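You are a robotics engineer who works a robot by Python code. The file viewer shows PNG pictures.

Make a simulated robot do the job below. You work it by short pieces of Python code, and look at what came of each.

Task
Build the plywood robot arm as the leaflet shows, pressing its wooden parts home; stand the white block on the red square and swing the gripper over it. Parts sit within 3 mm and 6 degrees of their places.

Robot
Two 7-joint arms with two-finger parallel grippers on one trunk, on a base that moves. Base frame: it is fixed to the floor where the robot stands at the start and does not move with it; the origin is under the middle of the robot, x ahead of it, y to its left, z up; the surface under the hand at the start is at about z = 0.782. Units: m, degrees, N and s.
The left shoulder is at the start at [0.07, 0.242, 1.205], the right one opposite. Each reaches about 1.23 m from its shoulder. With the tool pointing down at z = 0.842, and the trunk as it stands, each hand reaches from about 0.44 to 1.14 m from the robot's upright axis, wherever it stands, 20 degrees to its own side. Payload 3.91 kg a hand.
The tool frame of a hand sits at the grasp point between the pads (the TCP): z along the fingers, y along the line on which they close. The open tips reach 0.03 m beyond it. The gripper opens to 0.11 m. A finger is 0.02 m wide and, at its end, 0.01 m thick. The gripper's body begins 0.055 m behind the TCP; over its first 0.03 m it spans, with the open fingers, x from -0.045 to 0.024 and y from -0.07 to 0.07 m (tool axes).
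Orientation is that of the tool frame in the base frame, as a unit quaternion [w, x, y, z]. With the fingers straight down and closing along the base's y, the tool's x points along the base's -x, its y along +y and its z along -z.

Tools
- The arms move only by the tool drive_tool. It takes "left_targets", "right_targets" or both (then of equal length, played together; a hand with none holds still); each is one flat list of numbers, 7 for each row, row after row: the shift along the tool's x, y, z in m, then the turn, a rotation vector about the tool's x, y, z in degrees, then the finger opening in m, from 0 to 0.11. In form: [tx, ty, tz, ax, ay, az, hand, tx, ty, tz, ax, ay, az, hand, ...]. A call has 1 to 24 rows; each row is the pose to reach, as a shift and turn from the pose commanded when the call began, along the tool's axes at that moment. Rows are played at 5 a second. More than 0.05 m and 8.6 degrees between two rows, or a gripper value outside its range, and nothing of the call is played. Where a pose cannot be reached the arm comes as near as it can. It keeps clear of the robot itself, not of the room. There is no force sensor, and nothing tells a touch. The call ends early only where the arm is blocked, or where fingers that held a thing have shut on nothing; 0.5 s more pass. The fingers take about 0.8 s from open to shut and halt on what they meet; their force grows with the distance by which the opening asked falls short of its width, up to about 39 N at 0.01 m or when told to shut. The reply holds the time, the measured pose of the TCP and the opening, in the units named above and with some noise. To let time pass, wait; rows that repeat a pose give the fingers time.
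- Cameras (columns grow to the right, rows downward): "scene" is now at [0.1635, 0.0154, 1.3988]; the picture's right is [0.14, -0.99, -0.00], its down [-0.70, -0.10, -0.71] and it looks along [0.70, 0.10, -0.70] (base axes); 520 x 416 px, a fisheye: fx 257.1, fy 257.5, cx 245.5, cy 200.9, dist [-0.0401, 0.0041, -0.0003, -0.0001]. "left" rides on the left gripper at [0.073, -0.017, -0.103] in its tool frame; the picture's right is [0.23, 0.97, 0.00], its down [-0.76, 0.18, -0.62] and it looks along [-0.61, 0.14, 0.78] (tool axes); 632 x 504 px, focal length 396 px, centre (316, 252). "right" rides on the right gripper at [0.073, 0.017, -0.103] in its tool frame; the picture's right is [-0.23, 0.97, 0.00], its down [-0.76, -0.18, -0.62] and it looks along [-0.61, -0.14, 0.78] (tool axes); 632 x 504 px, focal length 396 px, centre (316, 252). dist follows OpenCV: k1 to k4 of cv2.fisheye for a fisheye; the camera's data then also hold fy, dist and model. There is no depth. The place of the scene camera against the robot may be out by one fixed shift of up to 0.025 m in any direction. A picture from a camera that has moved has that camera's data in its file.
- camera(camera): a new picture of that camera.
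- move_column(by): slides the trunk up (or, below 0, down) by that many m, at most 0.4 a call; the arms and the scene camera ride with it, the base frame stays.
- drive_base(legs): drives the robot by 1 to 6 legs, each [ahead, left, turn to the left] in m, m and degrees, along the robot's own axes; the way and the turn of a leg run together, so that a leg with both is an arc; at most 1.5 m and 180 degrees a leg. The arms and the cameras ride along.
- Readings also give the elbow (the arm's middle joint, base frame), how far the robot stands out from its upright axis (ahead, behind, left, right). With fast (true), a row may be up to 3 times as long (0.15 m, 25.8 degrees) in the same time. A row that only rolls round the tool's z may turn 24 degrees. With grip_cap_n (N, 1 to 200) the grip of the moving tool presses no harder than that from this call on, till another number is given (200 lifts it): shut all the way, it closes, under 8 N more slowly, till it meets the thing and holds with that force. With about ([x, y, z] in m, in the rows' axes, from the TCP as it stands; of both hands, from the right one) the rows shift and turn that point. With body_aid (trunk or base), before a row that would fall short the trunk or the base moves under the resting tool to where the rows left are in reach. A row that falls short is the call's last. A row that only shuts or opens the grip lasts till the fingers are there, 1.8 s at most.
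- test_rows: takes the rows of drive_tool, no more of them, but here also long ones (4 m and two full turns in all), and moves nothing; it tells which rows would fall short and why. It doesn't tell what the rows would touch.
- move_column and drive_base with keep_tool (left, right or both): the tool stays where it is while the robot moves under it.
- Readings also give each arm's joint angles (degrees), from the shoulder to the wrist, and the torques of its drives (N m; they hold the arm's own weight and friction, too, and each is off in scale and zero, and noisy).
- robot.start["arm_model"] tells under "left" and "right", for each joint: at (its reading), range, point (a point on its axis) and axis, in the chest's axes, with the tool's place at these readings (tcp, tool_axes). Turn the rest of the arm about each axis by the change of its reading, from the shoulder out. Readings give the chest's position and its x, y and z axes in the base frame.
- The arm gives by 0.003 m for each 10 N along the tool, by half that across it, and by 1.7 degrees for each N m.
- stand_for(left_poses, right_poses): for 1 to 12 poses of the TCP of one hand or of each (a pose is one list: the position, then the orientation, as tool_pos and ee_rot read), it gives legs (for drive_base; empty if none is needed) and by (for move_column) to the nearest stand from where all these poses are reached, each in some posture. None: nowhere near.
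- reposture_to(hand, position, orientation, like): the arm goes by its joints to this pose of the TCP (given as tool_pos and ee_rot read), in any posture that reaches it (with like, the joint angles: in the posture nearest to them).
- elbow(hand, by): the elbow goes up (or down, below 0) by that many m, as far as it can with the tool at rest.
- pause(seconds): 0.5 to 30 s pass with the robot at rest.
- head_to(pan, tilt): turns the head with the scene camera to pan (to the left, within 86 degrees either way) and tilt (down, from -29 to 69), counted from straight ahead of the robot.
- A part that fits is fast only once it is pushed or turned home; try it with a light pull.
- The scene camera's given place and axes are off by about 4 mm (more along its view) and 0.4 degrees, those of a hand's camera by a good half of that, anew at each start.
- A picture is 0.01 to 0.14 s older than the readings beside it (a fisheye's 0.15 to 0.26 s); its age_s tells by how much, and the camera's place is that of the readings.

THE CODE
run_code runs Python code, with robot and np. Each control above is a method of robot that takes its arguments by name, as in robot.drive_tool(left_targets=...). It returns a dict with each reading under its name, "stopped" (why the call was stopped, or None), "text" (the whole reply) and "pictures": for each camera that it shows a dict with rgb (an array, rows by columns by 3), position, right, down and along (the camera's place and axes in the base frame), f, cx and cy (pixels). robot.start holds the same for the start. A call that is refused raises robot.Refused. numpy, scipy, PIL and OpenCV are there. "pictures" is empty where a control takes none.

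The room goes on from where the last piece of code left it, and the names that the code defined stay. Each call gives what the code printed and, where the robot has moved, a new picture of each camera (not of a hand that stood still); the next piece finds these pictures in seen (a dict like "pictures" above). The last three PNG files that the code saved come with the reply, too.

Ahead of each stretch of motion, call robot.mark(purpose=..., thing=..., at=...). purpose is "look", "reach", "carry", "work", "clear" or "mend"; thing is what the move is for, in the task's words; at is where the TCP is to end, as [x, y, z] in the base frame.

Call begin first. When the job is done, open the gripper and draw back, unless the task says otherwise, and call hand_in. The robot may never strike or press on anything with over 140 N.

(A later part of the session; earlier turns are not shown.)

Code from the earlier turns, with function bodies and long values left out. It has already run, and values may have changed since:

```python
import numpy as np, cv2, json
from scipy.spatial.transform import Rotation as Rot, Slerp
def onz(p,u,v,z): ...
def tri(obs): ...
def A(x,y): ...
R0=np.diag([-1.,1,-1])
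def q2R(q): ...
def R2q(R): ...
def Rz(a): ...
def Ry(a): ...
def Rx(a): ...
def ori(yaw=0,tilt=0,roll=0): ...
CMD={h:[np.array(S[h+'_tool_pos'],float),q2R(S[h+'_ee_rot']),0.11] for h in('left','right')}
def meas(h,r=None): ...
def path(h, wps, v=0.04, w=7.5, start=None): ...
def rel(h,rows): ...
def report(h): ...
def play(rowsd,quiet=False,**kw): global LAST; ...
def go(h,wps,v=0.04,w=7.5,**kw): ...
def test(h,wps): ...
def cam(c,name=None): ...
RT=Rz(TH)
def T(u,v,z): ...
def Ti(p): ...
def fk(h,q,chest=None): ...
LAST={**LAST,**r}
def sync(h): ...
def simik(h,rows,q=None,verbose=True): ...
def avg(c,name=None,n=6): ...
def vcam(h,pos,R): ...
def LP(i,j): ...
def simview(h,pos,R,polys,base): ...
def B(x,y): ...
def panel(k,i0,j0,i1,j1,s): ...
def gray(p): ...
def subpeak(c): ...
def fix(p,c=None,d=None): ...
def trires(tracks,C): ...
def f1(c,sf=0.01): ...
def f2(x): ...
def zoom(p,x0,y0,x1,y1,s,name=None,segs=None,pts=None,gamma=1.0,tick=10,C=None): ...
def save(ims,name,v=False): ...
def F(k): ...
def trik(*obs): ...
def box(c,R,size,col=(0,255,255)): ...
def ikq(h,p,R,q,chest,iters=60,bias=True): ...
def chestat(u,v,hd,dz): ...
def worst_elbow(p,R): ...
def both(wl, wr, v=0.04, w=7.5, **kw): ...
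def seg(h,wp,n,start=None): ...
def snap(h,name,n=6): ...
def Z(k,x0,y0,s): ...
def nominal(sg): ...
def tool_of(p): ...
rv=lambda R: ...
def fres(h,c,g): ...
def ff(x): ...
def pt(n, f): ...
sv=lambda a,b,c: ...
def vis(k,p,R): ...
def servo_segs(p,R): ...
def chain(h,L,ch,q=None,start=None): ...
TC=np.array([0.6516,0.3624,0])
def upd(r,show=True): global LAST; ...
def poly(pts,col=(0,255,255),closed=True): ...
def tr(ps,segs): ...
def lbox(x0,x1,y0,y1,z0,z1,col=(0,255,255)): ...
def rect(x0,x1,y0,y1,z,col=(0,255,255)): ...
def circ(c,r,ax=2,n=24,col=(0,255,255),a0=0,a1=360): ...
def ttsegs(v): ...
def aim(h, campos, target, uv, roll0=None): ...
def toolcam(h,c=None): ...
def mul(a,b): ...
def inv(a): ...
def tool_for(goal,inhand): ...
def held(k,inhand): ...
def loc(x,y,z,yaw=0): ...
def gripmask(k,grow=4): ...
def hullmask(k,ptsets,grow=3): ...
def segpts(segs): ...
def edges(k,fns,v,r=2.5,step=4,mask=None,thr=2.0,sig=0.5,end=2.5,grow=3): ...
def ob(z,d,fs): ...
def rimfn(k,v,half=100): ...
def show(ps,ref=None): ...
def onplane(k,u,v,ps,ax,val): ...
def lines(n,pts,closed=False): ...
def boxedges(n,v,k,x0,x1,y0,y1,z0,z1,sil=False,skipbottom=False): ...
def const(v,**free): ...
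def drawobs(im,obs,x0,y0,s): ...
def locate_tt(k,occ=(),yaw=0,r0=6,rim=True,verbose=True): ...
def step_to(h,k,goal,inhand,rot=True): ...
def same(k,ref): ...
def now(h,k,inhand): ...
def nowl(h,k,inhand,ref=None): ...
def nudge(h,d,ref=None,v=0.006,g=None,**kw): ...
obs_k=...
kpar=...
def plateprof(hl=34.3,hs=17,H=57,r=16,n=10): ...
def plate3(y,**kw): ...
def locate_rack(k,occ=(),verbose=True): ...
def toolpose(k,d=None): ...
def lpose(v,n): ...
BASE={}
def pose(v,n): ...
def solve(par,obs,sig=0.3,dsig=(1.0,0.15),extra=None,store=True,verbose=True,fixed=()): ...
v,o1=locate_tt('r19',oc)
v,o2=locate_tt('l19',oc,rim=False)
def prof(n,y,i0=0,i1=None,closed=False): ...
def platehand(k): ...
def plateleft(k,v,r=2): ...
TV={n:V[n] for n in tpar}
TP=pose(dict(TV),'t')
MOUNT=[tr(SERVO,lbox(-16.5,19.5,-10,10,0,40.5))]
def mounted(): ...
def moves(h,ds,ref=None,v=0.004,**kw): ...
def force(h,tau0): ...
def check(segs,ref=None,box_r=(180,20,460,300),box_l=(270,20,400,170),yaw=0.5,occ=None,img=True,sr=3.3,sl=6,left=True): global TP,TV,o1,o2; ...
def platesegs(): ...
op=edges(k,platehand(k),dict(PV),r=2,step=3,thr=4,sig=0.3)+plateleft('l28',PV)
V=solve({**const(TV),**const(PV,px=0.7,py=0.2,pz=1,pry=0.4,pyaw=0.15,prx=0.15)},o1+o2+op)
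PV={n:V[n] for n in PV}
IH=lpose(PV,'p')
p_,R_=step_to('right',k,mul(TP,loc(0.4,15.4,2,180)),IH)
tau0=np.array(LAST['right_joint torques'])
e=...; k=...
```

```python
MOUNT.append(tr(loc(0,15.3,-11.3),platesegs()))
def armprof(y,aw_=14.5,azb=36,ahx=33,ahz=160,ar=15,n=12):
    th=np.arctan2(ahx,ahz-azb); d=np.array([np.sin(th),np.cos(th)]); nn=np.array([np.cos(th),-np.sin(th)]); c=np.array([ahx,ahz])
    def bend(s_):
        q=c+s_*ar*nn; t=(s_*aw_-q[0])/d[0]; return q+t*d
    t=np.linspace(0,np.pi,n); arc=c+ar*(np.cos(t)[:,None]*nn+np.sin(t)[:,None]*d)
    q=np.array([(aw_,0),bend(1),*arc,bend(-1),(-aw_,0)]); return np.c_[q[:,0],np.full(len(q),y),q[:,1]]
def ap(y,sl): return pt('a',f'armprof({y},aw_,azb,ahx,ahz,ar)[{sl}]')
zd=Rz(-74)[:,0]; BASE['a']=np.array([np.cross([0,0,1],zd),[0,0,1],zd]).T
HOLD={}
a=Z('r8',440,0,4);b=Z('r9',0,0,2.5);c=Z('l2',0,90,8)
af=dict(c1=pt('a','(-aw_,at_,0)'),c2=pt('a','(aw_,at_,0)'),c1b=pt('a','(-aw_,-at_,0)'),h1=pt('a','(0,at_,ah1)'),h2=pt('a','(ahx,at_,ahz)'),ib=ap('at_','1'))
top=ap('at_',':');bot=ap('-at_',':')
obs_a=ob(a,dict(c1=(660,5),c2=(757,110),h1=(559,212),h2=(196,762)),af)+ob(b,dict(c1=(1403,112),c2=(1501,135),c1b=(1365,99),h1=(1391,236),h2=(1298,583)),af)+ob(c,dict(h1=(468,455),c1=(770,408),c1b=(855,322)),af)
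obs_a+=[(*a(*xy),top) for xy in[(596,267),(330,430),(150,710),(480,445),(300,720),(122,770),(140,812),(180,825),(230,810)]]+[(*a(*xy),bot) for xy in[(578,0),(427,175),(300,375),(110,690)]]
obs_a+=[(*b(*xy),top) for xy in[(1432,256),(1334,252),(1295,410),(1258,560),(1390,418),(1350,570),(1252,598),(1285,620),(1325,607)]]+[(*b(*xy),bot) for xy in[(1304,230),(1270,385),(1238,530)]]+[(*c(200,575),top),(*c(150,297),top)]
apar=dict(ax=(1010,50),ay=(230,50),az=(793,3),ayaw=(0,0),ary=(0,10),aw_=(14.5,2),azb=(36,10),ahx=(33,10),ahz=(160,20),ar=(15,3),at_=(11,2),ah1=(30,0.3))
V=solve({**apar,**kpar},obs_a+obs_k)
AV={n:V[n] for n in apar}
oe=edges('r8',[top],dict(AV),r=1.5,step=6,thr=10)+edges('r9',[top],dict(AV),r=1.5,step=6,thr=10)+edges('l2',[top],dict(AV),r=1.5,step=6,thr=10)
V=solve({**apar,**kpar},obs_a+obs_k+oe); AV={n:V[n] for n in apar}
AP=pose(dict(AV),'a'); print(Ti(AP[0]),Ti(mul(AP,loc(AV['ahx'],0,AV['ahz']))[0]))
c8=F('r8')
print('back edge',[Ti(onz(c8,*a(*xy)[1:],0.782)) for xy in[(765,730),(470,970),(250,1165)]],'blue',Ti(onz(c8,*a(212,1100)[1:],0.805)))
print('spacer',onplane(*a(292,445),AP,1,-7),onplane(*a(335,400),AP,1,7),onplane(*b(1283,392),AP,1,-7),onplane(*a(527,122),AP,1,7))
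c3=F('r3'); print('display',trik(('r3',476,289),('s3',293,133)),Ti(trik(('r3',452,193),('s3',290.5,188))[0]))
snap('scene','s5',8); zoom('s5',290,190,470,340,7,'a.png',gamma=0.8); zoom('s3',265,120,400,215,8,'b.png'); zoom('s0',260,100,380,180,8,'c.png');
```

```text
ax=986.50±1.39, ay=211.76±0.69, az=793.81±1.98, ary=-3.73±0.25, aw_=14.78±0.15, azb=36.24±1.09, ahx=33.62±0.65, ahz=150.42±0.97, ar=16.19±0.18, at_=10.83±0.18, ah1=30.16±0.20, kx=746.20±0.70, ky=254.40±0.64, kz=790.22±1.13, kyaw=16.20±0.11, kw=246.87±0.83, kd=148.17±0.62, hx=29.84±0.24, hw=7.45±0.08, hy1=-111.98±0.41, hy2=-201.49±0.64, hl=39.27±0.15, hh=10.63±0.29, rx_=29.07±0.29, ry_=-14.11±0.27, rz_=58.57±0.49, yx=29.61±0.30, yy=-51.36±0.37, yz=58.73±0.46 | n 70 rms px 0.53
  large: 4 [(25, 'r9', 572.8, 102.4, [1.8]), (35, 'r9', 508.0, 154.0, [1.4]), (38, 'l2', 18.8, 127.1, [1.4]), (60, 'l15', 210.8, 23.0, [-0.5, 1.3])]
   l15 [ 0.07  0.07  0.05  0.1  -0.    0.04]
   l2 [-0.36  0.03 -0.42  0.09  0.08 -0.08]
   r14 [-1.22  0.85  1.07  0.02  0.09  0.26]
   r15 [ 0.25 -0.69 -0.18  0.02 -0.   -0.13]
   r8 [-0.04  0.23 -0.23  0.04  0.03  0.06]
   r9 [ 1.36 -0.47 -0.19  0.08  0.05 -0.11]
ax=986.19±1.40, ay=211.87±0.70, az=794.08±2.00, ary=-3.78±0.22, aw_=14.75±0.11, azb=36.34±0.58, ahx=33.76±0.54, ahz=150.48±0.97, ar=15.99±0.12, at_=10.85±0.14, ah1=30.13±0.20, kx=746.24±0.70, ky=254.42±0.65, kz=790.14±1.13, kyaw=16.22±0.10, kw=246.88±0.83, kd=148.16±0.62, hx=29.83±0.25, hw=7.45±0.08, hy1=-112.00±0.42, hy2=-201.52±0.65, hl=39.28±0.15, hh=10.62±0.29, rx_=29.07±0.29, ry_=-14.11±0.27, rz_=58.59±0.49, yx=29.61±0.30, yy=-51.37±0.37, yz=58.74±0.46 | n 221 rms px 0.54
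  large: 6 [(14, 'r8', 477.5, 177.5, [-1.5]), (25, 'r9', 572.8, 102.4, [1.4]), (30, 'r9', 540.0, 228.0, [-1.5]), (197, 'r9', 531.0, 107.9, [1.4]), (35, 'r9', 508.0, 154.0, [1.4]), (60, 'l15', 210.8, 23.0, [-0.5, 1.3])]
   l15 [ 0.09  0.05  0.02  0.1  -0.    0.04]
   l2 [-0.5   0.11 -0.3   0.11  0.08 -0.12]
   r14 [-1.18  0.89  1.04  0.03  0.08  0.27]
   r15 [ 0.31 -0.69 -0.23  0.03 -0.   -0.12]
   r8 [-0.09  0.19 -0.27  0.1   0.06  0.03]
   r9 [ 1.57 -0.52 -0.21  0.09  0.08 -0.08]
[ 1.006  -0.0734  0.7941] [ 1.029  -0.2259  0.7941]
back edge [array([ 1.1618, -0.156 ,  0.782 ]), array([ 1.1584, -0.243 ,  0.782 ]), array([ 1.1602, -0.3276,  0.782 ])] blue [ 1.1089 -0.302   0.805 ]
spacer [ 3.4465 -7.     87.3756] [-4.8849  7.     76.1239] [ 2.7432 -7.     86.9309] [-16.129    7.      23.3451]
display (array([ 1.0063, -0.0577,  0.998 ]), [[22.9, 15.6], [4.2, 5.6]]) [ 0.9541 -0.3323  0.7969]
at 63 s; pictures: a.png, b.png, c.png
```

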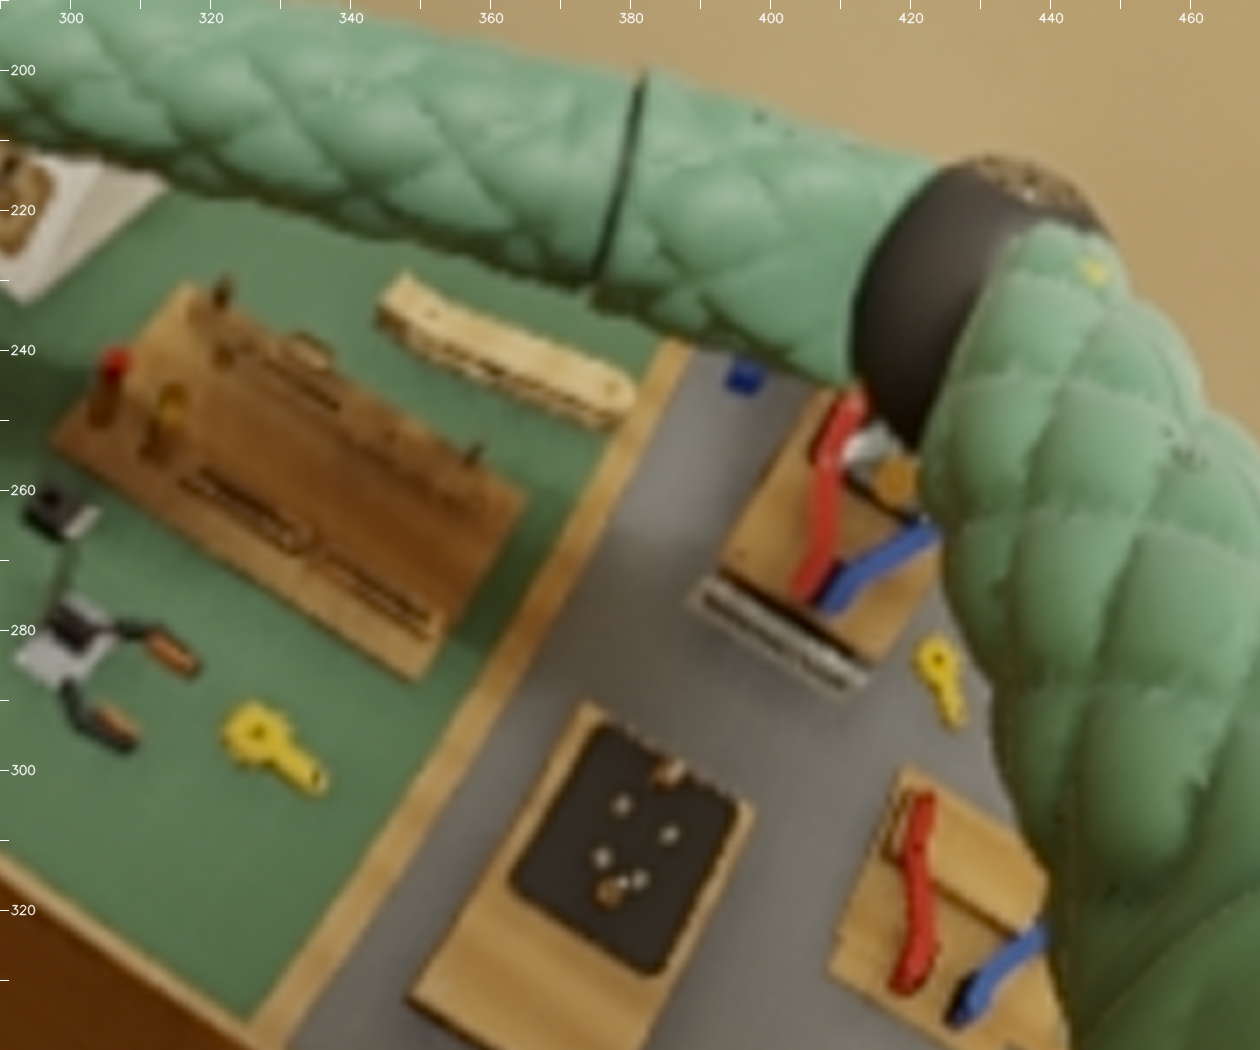

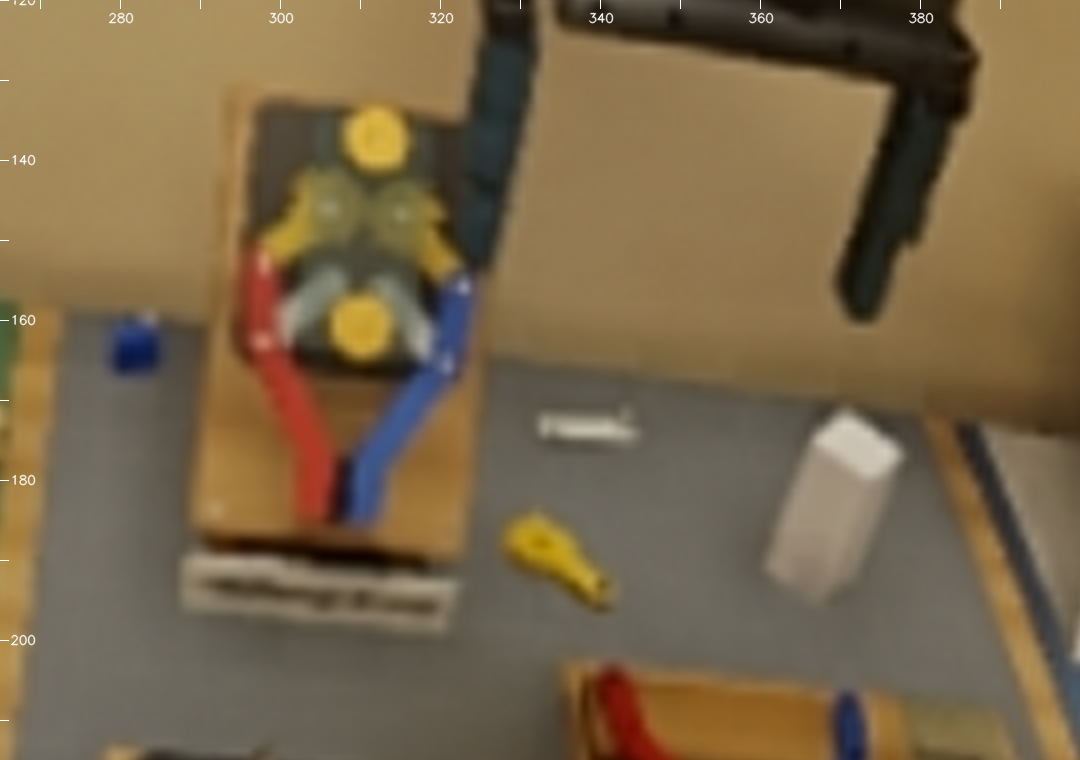

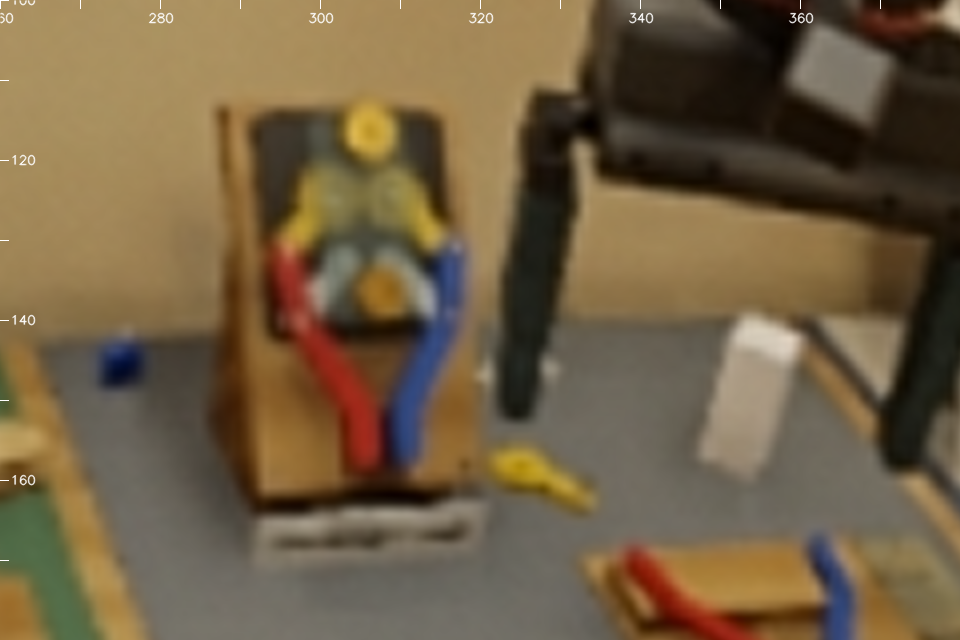

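```python
c=F('l19')
print('display',[Ti(onz(c,*uv,0.782)) for uv in[(4,48),(55,79)]],Ti(onz(F('r3'),446,171,0.782)))
TAB=(np.zeros(3),RT)
print(onplane('l19',41,187,TAB,1,-340))
def armsegs(v=None):
    v=v or AV; a=[armprof(y,v['aw_'],v['azb'],v['ahx'],v['ahz'],v['ar']) for y in(v['at_'],-v['at_'])]
    return poly(a[0])+poly(a[1])+[(a[0][i],a[1][i]) for i in(0,-1)]+poly(circ((0,v['at_'],v['ah1']),3,1,12))+poly(circ((v['ahx'],v['at_'],v['ahz']),3,1,12))
th=np.radians(15.6); dd=np.array([np.sin(th),0,np.cos(th)]); tl=np.radians(30)
tz=-np.cos(tl)*np.array([0,1,0])-np.sin(tl)*dd; tx=np.cos(tl)*dd-np.sin(tl)*np.array([0,1,0])
Rloc=np.array([tx,np.cross(tz,tx),tz]).T
cc=np.array([0,0,30])+55*dd           # middle of the grip on the arm's axis
tcp=cc+tz*(3.5/np.cos(tl))-30*tz      # finger corner 2.5 mm above the table
GA=(tcp/1000,Rloc@R0); IHa=inv(GA)
pg,Rg=tool_for(AP,IHa); print('pick',Ti(pg),Rot.from_matrix(Rg@R0).as_euler('ZYX',degrees=True),'cam',Ti(vcam('right',pg,Rg)['position']),'tipz',min((pg+Rg@[x,0,0.03])[2] for x in(-.01,.01)))
pp,Rp=tool_for(mul(TP,loc(0,0,-11.3)),IHa); print('place',Ti(pp),Ti(pp-0.19*Rp[:,2]))
ch=(np.array(LAST['chest position'])+[0.006,0.006,-0.008],np.array(LAST['chest axes']).T)
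p1=T(0.76,0.03,1.0); q1,el,e=ikq('right',p1,ori(-20),LAST['right_joint angles'],ch); print(np.round(q1),e)
p2=pg+T(-0.05,0.01,0.14); q2,el,e=ikq('right',p2,Rg,[55,45,-70,80,80,-60,-60],ch); print(np.round(q2),el,e)
for s_ in np.linspace(0,1,9):
    t,R,pts,_=fk('right',q1+(q2-q1)*s_,ch); print(Ti(t+0.03*R[:,2]),Ti(pts[5]),Ti(vcam('right',t,R)['position']))
a_=-TP[1][:,1]
q=chain('right',[('pick',pg,Rg),('up',pg+[0,0,0.15],Rg),('above',pp+[0,0,0.075],Rp),('place',pp,Rp)],ch,q2)
chain('right',[('pinpick',[0.778,0.249,0.87],ori(200,40)),('pin',TC-0.05*a_+[0,0,0.875],ori(242,-50))],ch,q);
```

```text
display [array([ 0.9557, -0.3453,  0.782 ]), array([ 1.0623, -0.3439,  0.782 ])] [ 0.9381 -0.3274  0.782 ]
[1067.3785 -340.      976.0445]
pick [ 1.0175 -0.17    0.8166] [117.8205 -30.      -0.    ] cam [ 1.0237 -0.2858  0.8693] tipz 0.7855829490245362
place [0.6973 0.1618 0.9311] [0.5644 0.0615 1.0226]
[  70.   38.  -87.  106. -108.   85.  -41.] 3.995934797223584e-06
[ 49.  60. -65.  96.  89. -57. -42.] [ 0.7644 -0.692   1.2149] 2.2793352383192392e-05
[0.76 0.03 0.97] [0.76   0.0301 1.19  ] [0.7112 0.0869 1.103 ]
[0.6962 0.0605 0.9901] [0.7935 0.0048 1.1794] [0.7254 0.0872 1.1375]
[0.6864 0.1002 1.0522] [ 0.8259 -0.0238  1.1686] [0.7785 0.0807 1.1724]
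[0.7461 0.1293 1.1144] [ 0.8571 -0.0556  1.158 ] [0.8601 0.0561 1.1847]
[0.8534 0.127  1.1376] [ 0.8868 -0.0903  1.1479] [0.9449 0.0075 1.1636]
[0.9618 0.0847 1.106 ] [ 0.9147 -0.1277  1.1387] [ 1.0054 -0.0613  1.1154]
[1.0251 0.0117 1.0353] [ 0.9407 -0.1676  1.131 ] [ 1.0261 -0.139   1.0597]
[ 1.0218 -0.0713  0.9636] [ 0.9646 -0.2095  1.125 ] [ 1.0095 -0.2129  1.0194]
[ 0.9645 -0.1453  0.9306] [ 0.9863 -0.2531  1.1211] [ 0.9737 -0.2758  1.0093]
   right pick [ 44.  53. -66.  79.  92. -52. -56.] [ 0.76 -0.64  1.15] 0.0
   right up [ 51.  59. -64.  90.  93. -59. -47.] [ 0.77 -0.68  1.22] 0.0
   right above [  74.   25. -108.  112.    5.  -83.  -93.] [ 0.83 -0.34  1.25] 0.0
   right place [  70.   23. -110.  107.   -0.  -80.  -90.] [ 0.81 -0.33  1.21] 0.0
   right pinpick [  61.   33.  -85.   75.  107.  -87. -112.] [ 0.81 -0.43  1.17] 0.0
   right pin [  62.   29. -103.  107.    4.  -68.  -86.] [ 0.8  -0.4   1.16] 0.0
at 63 s; pictures: none, as the robot has not moved
```

```python
tl=np.radians(27)
tz=-np.cos(tl)*np.array([0,1,0])-np.sin(tl)*dd; tx=np.cos(tl)*dd-np.sin(tl)*np.array([0,1,0])
Rloc=np.array([tx,np.cross(tz,tx),tz]).T
tcp=cc+tz*(3.2/np.cos(tl))-30*tz
GA=(tcp/1000,Rloc@R0); IHa=inv(GA); pg,Rg=tool_for(AP,IHa)
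p1=T(0.77,-0.12,1.02); q1,el,e=ikq('right',p1,ori(-20),LAST['right_joint angles'],ch); print(np.round(q1),e)
p2=pg+T(-0.07,-0.005,0.16); q2,el,e=ikq('right',p2,Rg,q2,ch); print(np.round(q2),el,e)
for s_ in np.linspace(0,1,9):
    t,R,pts,_=fk('right',q1+(q2-q1)*s_,ch); print(Ti(t+0.03*R[:,2]),Ti(pts[5]),Ti(vcam('right',t,R)['position']))
c=CMD['right'][0]
robot.mark(purpose='clear',thing='second side plate',at=[float(x) for x in c+[0,0,0.04]])
go('right',[(None,None,0.018)],quiet=True)
go('right',[(c+[0,0,0.04],None,None,0.02)],quiet=True)
robot.mark(purpose='reach',thing='lower arm',at=[float(x) for x in pg])
go('right',[(p1,ori(-20),0.052)])
snap('right','r33');snap('left','l33');
```

```text
[  69.   55.  -87.  119. -108.   84.  -44.] 3.876273857443091e-05
[ 50.  63. -65. 101.  87. -59. -37.] [ 0.7616 -0.7084  1.2316] 5.918303085821677e-06
[ 0.77 -0.12  0.99] [ 0.77   -0.1199  1.2101] [ 0.7212 -0.0631  1.123 ]
[ 0.7049 -0.0686  1.0114] [ 0.7955 -0.1295  1.2025] [ 0.7301 -0.045   1.1601]
[ 0.6918 -0.0112  1.0729] [ 0.8209 -0.1413  1.1946] [ 0.7771 -0.0352  1.1972]
[0.7451 0.0332 1.1353] [ 0.8462 -0.1554  1.1866] [ 0.8522 -0.0436  1.2124]
[0.8448 0.046  1.1607] [ 0.8711 -0.1717  1.1784] [ 0.9313 -0.0752  1.1943]
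[0.9471 0.0202 1.1323] [ 0.8956 -0.1903  1.1703] [ 0.9881 -0.126   1.148 ]
[ 1.0073 -0.0353  1.0631] [ 0.9194 -0.211   1.1622] [ 1.0066 -0.1852  1.0921]
[ 1.0029 -0.1014  0.9894] [ 0.9423 -0.2338  1.1544] [ 0.989  -0.241   1.0497]
[ 0.9445 -0.1606  0.9509] [ 0.9644 -0.2586  1.1469] [ 0.9529 -0.2869  1.0362]
right pos [0.7729 0.1001 1.0229] err mm [ 0.2 -0.8  2.9] rot err [-0.15 -0.21 -0.15] grip 0.0521 
   q [68.9, 54.3, -87.0, 119.2, -108.1, 83.7, -43.8] tau [38.33, 1.57, 15.81, 8.58, -0.3, -0.35, 0.65] t 67.5
at 68 s; pictures: scene, right
```

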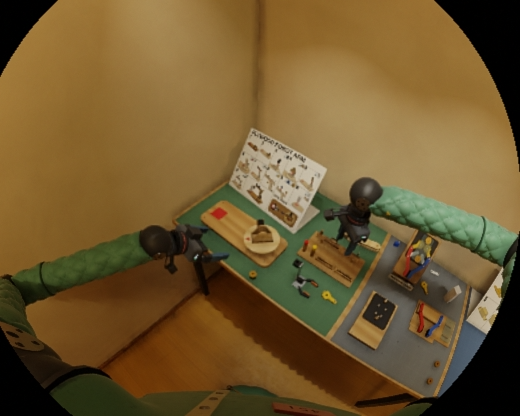

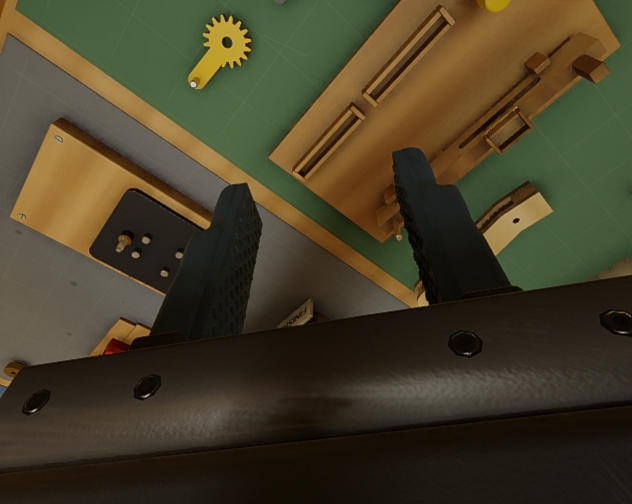

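```python
try:
    r=robot.reposture_to(hand='right',position=[float(x) for x in p2],orientation=[float(x) for x in R2q(Rg)],like=[float(x) for x in q2])
    upd(r); CMD['right']=[p2.copy(),Rg.copy(),CMD['right'][2]]; report('right')
    snap('right','r34')
    zoom('r34',0,0,632,340,2.5,'a.png',segs=tr(AP,armsegs()),gamma=0.8)
except robot.Refused as e: print('refused',e)
```

```text
{'t': 74.0, 'left_tool_pos': [0.4341, 0.3303, 0.9948], 'right_tool_pos': [0.9582, 0.0984, 0.9783], 'right_grip_width': 0.0521, 'left_joint angles': [18.3, 58.9, -46.6, 129.4, 37.9, -39.8, 17.3], 'right_joint angles': [48.2, 62.1, -63.2, 100.5, 85.8, -59.9, -37.7], 'robot x, y, heading': [0.1916, -0.2524, 50.8]} elbows [-0.1155  0.3865  1.1289] [ 0.7509 -0.7101  1.2284]
right pos [0.9582 0.0984 0.9783] err mm [ 0.2 -0.5  0.7] rot err [ 0.08 -0.08  0.27] grip 0.0521 
   q [48.2, 62.1, -63.2, 100.5, 85.8, -59.9, -37.7] tau [35.86, 15.7, 18.68, 9.39, -0.17, -0.14, 0.65] t 74.0
at 74 s; pictures: scene, right, a.png
```

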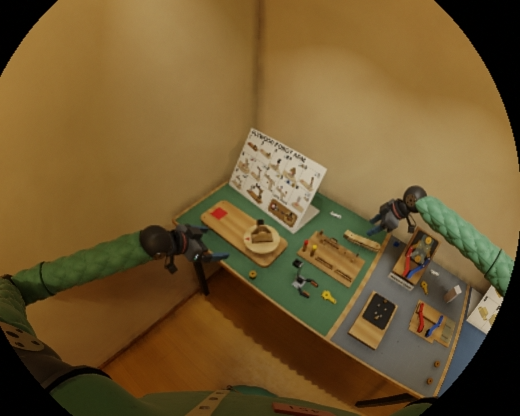

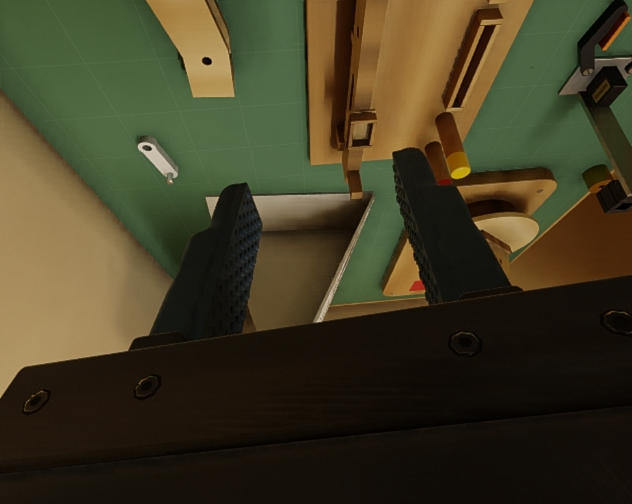

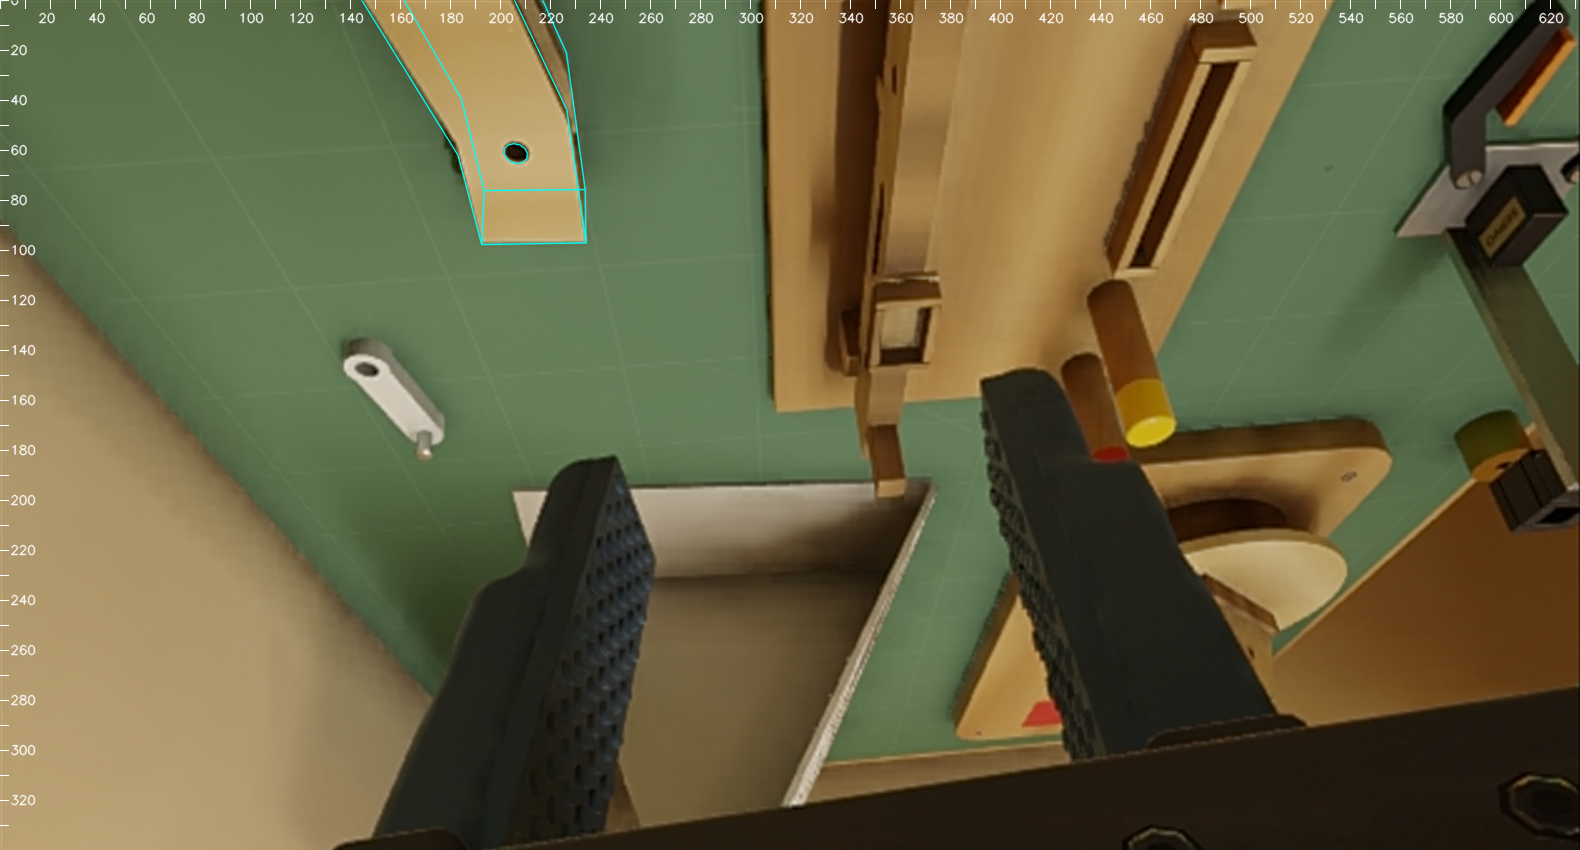

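```python
go('right',[(pg+[0,0,0.07],None,None),(pg+[0,0,0.03],None,None,0.02)])
snap('right','r35')
zoom('r35',150,0,520,340,3.5,'a.png',segs=tr(AP,armsegs()),gamma=0.8);
```

```text
right pos [1.0242 0.1224 0.8488] err mm [ 0.4 -0.9  1.2] rot err [-0.02  0.18 -0.19] grip 0.0521 
   q [45.2, 53.3, -64.3, 81.3, 88.0, -55.6, -51.4] tau [40.11, 15.76, 16.97, 11.18, -0.06, -0.01, 0.67] t 75.4
at 75 s; pictures: scene, right, a.png
```

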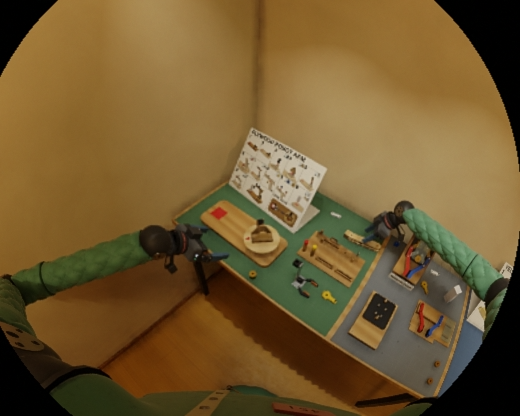

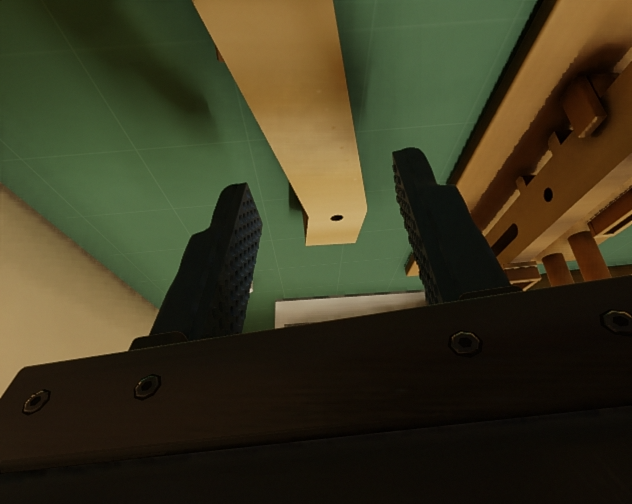

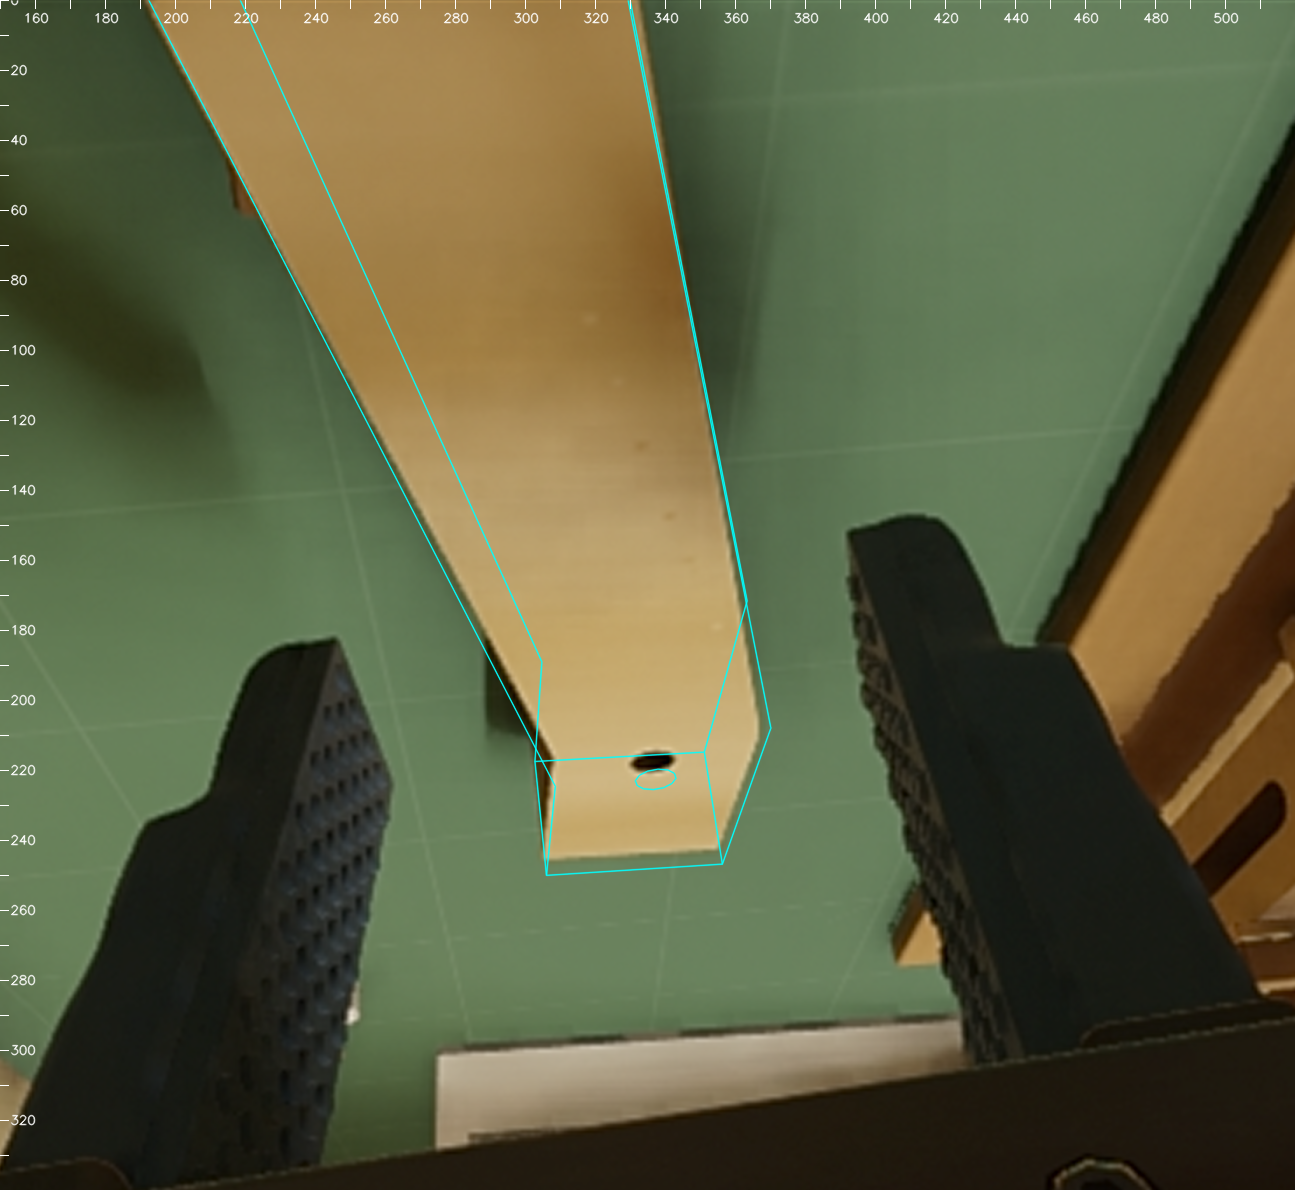

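```python
def armprof(y,aw_,zb1,zb2,ahx,ahz,ar,n=14):
    c=np.array([ahx,ahz]); an=[]
    for b,s_ in((np.array([aw_,zb1]),1),(np.array([-aw_,zb2]),-1)):
        d=b-c; an.append(np.arctan2(d[1],d[0])+s_*np.arccos(ar/np.linalg.norm(d)))
    t=np.linspace(an[0],an[1]+2*np.pi,n); arc=c+ar*np.c_[np.cos(t),np.sin(t)]
    q=np.array([(aw_,0),(aw_,zb1),*arc,(-aw_,zb2),(-aw_,0),(aw_,0)]); return np.c_[q[:,0],np.full(len(q),y),q[:,1]]
def ap(y,sl): return pt('a',f'armprof({y},aw_,zb1,zb2,ahx,ahz,ar)[{sl}]')
def armsegs(v=None):
    v=v or AV; a=[armprof(y,v['aw_'],v['zb1'],v['zb2'],v['ahx'],v['ahz'],v['ar'])[:-1] for y in(v['at_'],-v['at_'])]
    return poly(a[0])+poly(a[1])+[(a[0][i],a[1][i]) for i in(0,-1)]+poly(circ((0,v['at_'],v['ah1']),3.3,1,12))+poly(circ((v['ahx'],v['at_'],v['ahz']),3,1,12))
top2=ap('at_',':');bot2=ap('-at_',':')
obs_a=[(o[0],o[1],o[2],top2 if o[3] is top else bot2 if o[3] is bot else o[3]) for o in obs_a]
a=Z('r35',150,0,3.5);b=Z('r34',0,0,2.5)
obs_a+=ob(a,dict(c2=(543,860),c1=(719,848),h1=(653,762)),af)+[(*a(*xy),top2) for xy in[(155,0),(640,0),(554,759),(759,728)]]+ob(b,dict(c2=(481,243),c1=(585,241),h1=(516,152)),af)
apar.pop('azb',None); apar.update(zb1=(33,5),zb2=(38,5),az=(793,1.5),at_=(11,0.5))
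V=solve(apar,obs_a,verbose=False)
oe=sum([edges(k,[top2],dict(V),r=1.5,step=8,thr=10,sig=0.4) for k in('r8','r9','l2','r34','r35')],[])
AV=solve(apar,obs_a+oe); AP=pose(dict(AV),'a')
show(held('r35',IHa),AP)
print('saddle',onplane(*a(237,212),AP,1,5),onplane(*a(225,150),AP,1,0))
save([drawobs(zoom('r35',150,0,450,280,3,segs=tr(AP,armsegs()),gamma=0.8),[o for o in oe if o[0]=='r35'],150,0,3),zoom('r8',440,0,632,220,4,segs=tr(AP,armsegs()),gamma=0.8)],'a.png')
```

```text
ax=986.15±0.65, ay=212.44±0.73, az=792.45±0.93, ary=-4.02±0.15, aw_=14.81±0.06, ahx=34.26±0.33, ahz=149.87±0.46, ar=17.13±0.08, at_=10.84±0.14, ah1=30.17±0.13, zb1=32.86±0.32, zb2=37.37±0.32 | n 277 rms px 0.24
  large: 2 [(21, 'r8', 584.5, 0.0, [-1.4]), (42, 'r35', 194.3, 0.0, [2.2])]
   l2 [-0.21  0.29 -1.19  0.19  0.19 -0.12]
   r34 [ 0.05 -0.65  0.43 -0.02 -0.02  0.03]
   r35 [ 0.18  0.13  1.52 -0.01  0.01  0.07]
   r8 [-0.62  0.54 -0.11  0.03  0.12  0.07]
   r9 [ 0.61 -0.33 -0.2   0.12  0.09 -0.02]
[-0.93 31.72  0.84] ypr [-0.13  0.1  -0.02]
saddle [ 46.7203   5.     119.8443] [ 47.4268   0.     122.0915]
at 75 s; pictures: a.png
```

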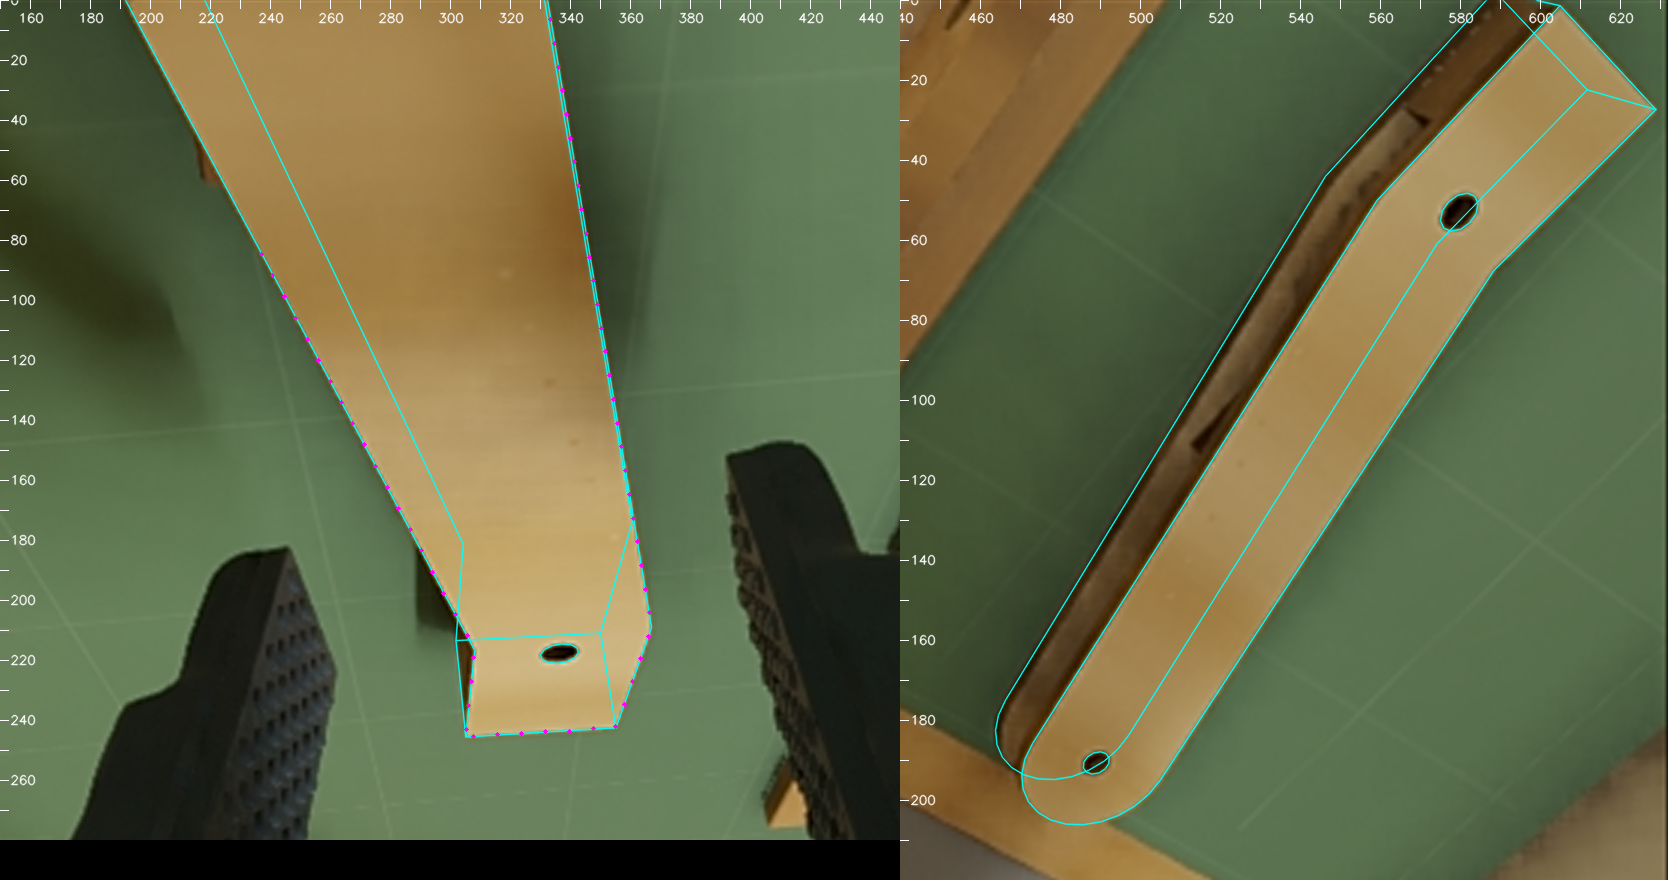

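```python
save([zoom('r35',270,165,340,255,9,gamma=0.45),zoom('r34',160,35,220,105,10,gamma=0.45)],'a.png')
print(trik(('r35',289,211),('r34',181,69)),trik(('r35',288.5,183),('r34',177.5,55)))
```

```text
(array([1.0096, 0.2102, 0.7835]), [[0.5, -0.4], [-0.4, 0.3]]) (array([1.0108, 0.2105, 0.766 ]), [[-3.1, 2.8], [2.5, -2.3]])
at 75 s; pictures: a.png
```

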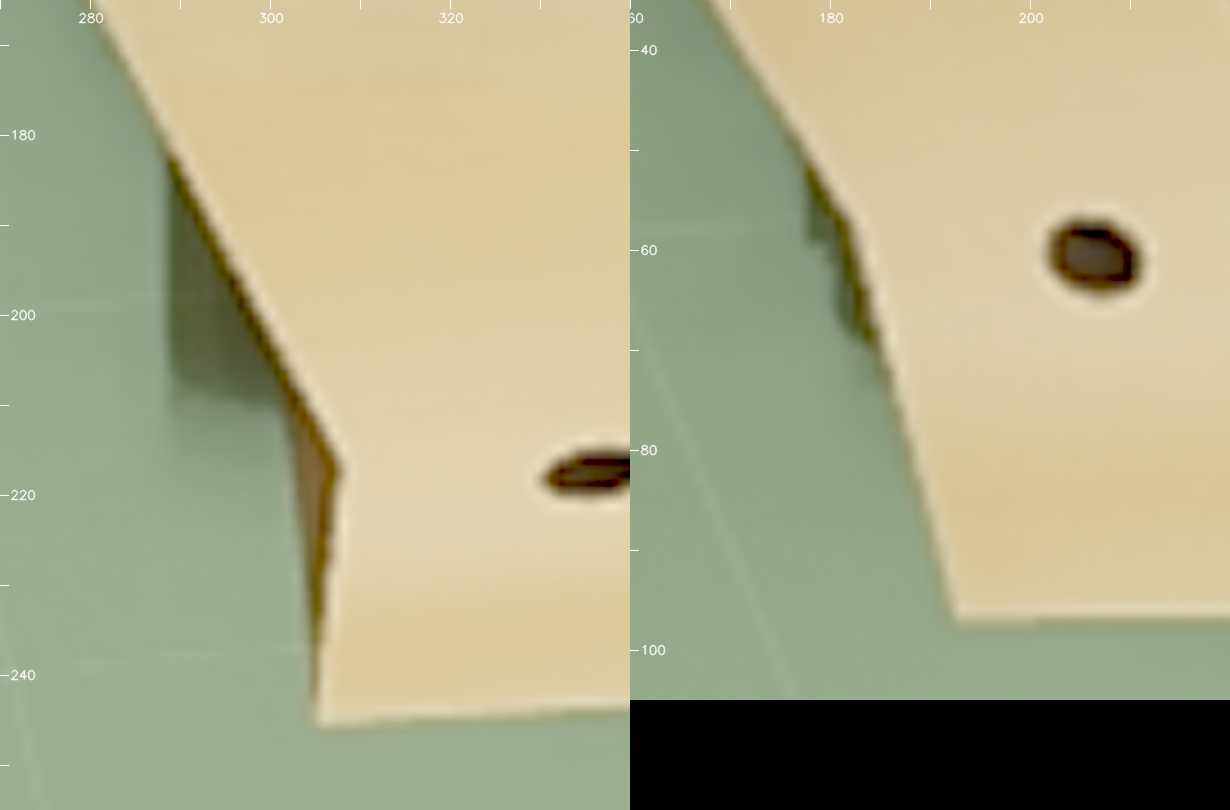

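```python
th=np.radians(16.6); dd=np.array([np.sin(th),0,np.cos(th)])
tz=-np.cos(tl)*np.array([0,1,0])-np.sin(tl)*dd; tx=np.cos(tl)*dd-np.sin(tl)*np.array([0,1,0])
Rloc=np.array([tx,np.cross(tz,tx),tz]).T; cc=np.array([0,0,35.1])+50*dd
tcp=cc+tz*(4.8/np.cos(tl))-30*tz
GA=(tcp/1000,Rloc@R0); IHa=inv(GA)
pg,Rg=step_to('right','r35',AP,IHa)
go('right',[(pg+[0,0,0.015],Rg,0.046,0.016),(pg,Rg,None,0.008)])
go('right',[(None,None,0.0)])
snap('right','r36')
pp,Rp=tool_for(mul(TP,loc(0,0,-11.3)),IHa)
robot.mark(purpose='carry',thing='lower arm',at=[float(x) for x in pp])
go('right',[(pg+[0,0,0.03],None,None,0.015),(pg+T(-0.03,0.02,0.13),None,None,0.035)])
snap('right','r37')
save([zoom(k,170,0,450,340,3,segs=tr(held(k,IHa),armsegs()),gamma=0.8) for k in('r36','r37')],'a.png')
```

```text
right pos [1.024  0.1261 0.8147] err mm [0.4 1.2 0.4] rot err [-0.4  -0.08  0.14] grip 0.046 
   q [43.9, 51.3, -64.4, 78.1, 87.8, -54.7, -54.4] tau [39.52, 14.0, 15.89, 10.73, 0.02, 0.04, 0.48] t 76.6
right pos [1.0243 0.1266 0.8147] err mm [0.7 1.7 0.4] rot err [ 0.02 -0.07  0.2 ] grip 0.0307 
   q [43.8, 51.3, -64.3, 78.1, 87.8, -54.4, -54.6] tau [39.65, 15.33, 15.78, 11.74, -0.01, -0.09, 0.79] t 77.4
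right pos [0.9884 0.1366 0.9436] err mm [-0.8  0.9 -0.7] rot err [-0.04 -0.13  0.03] grip 0.0307 
   q [48.7, 56.6, -63.1, 91.8, 85.9, -60.6, -42.8] tau [39.06, 13.58, 17.73, 10.34, 0.18, -0.04, 0.68] t 79.2
at 79 s; pictures: scene, right, a.png
```

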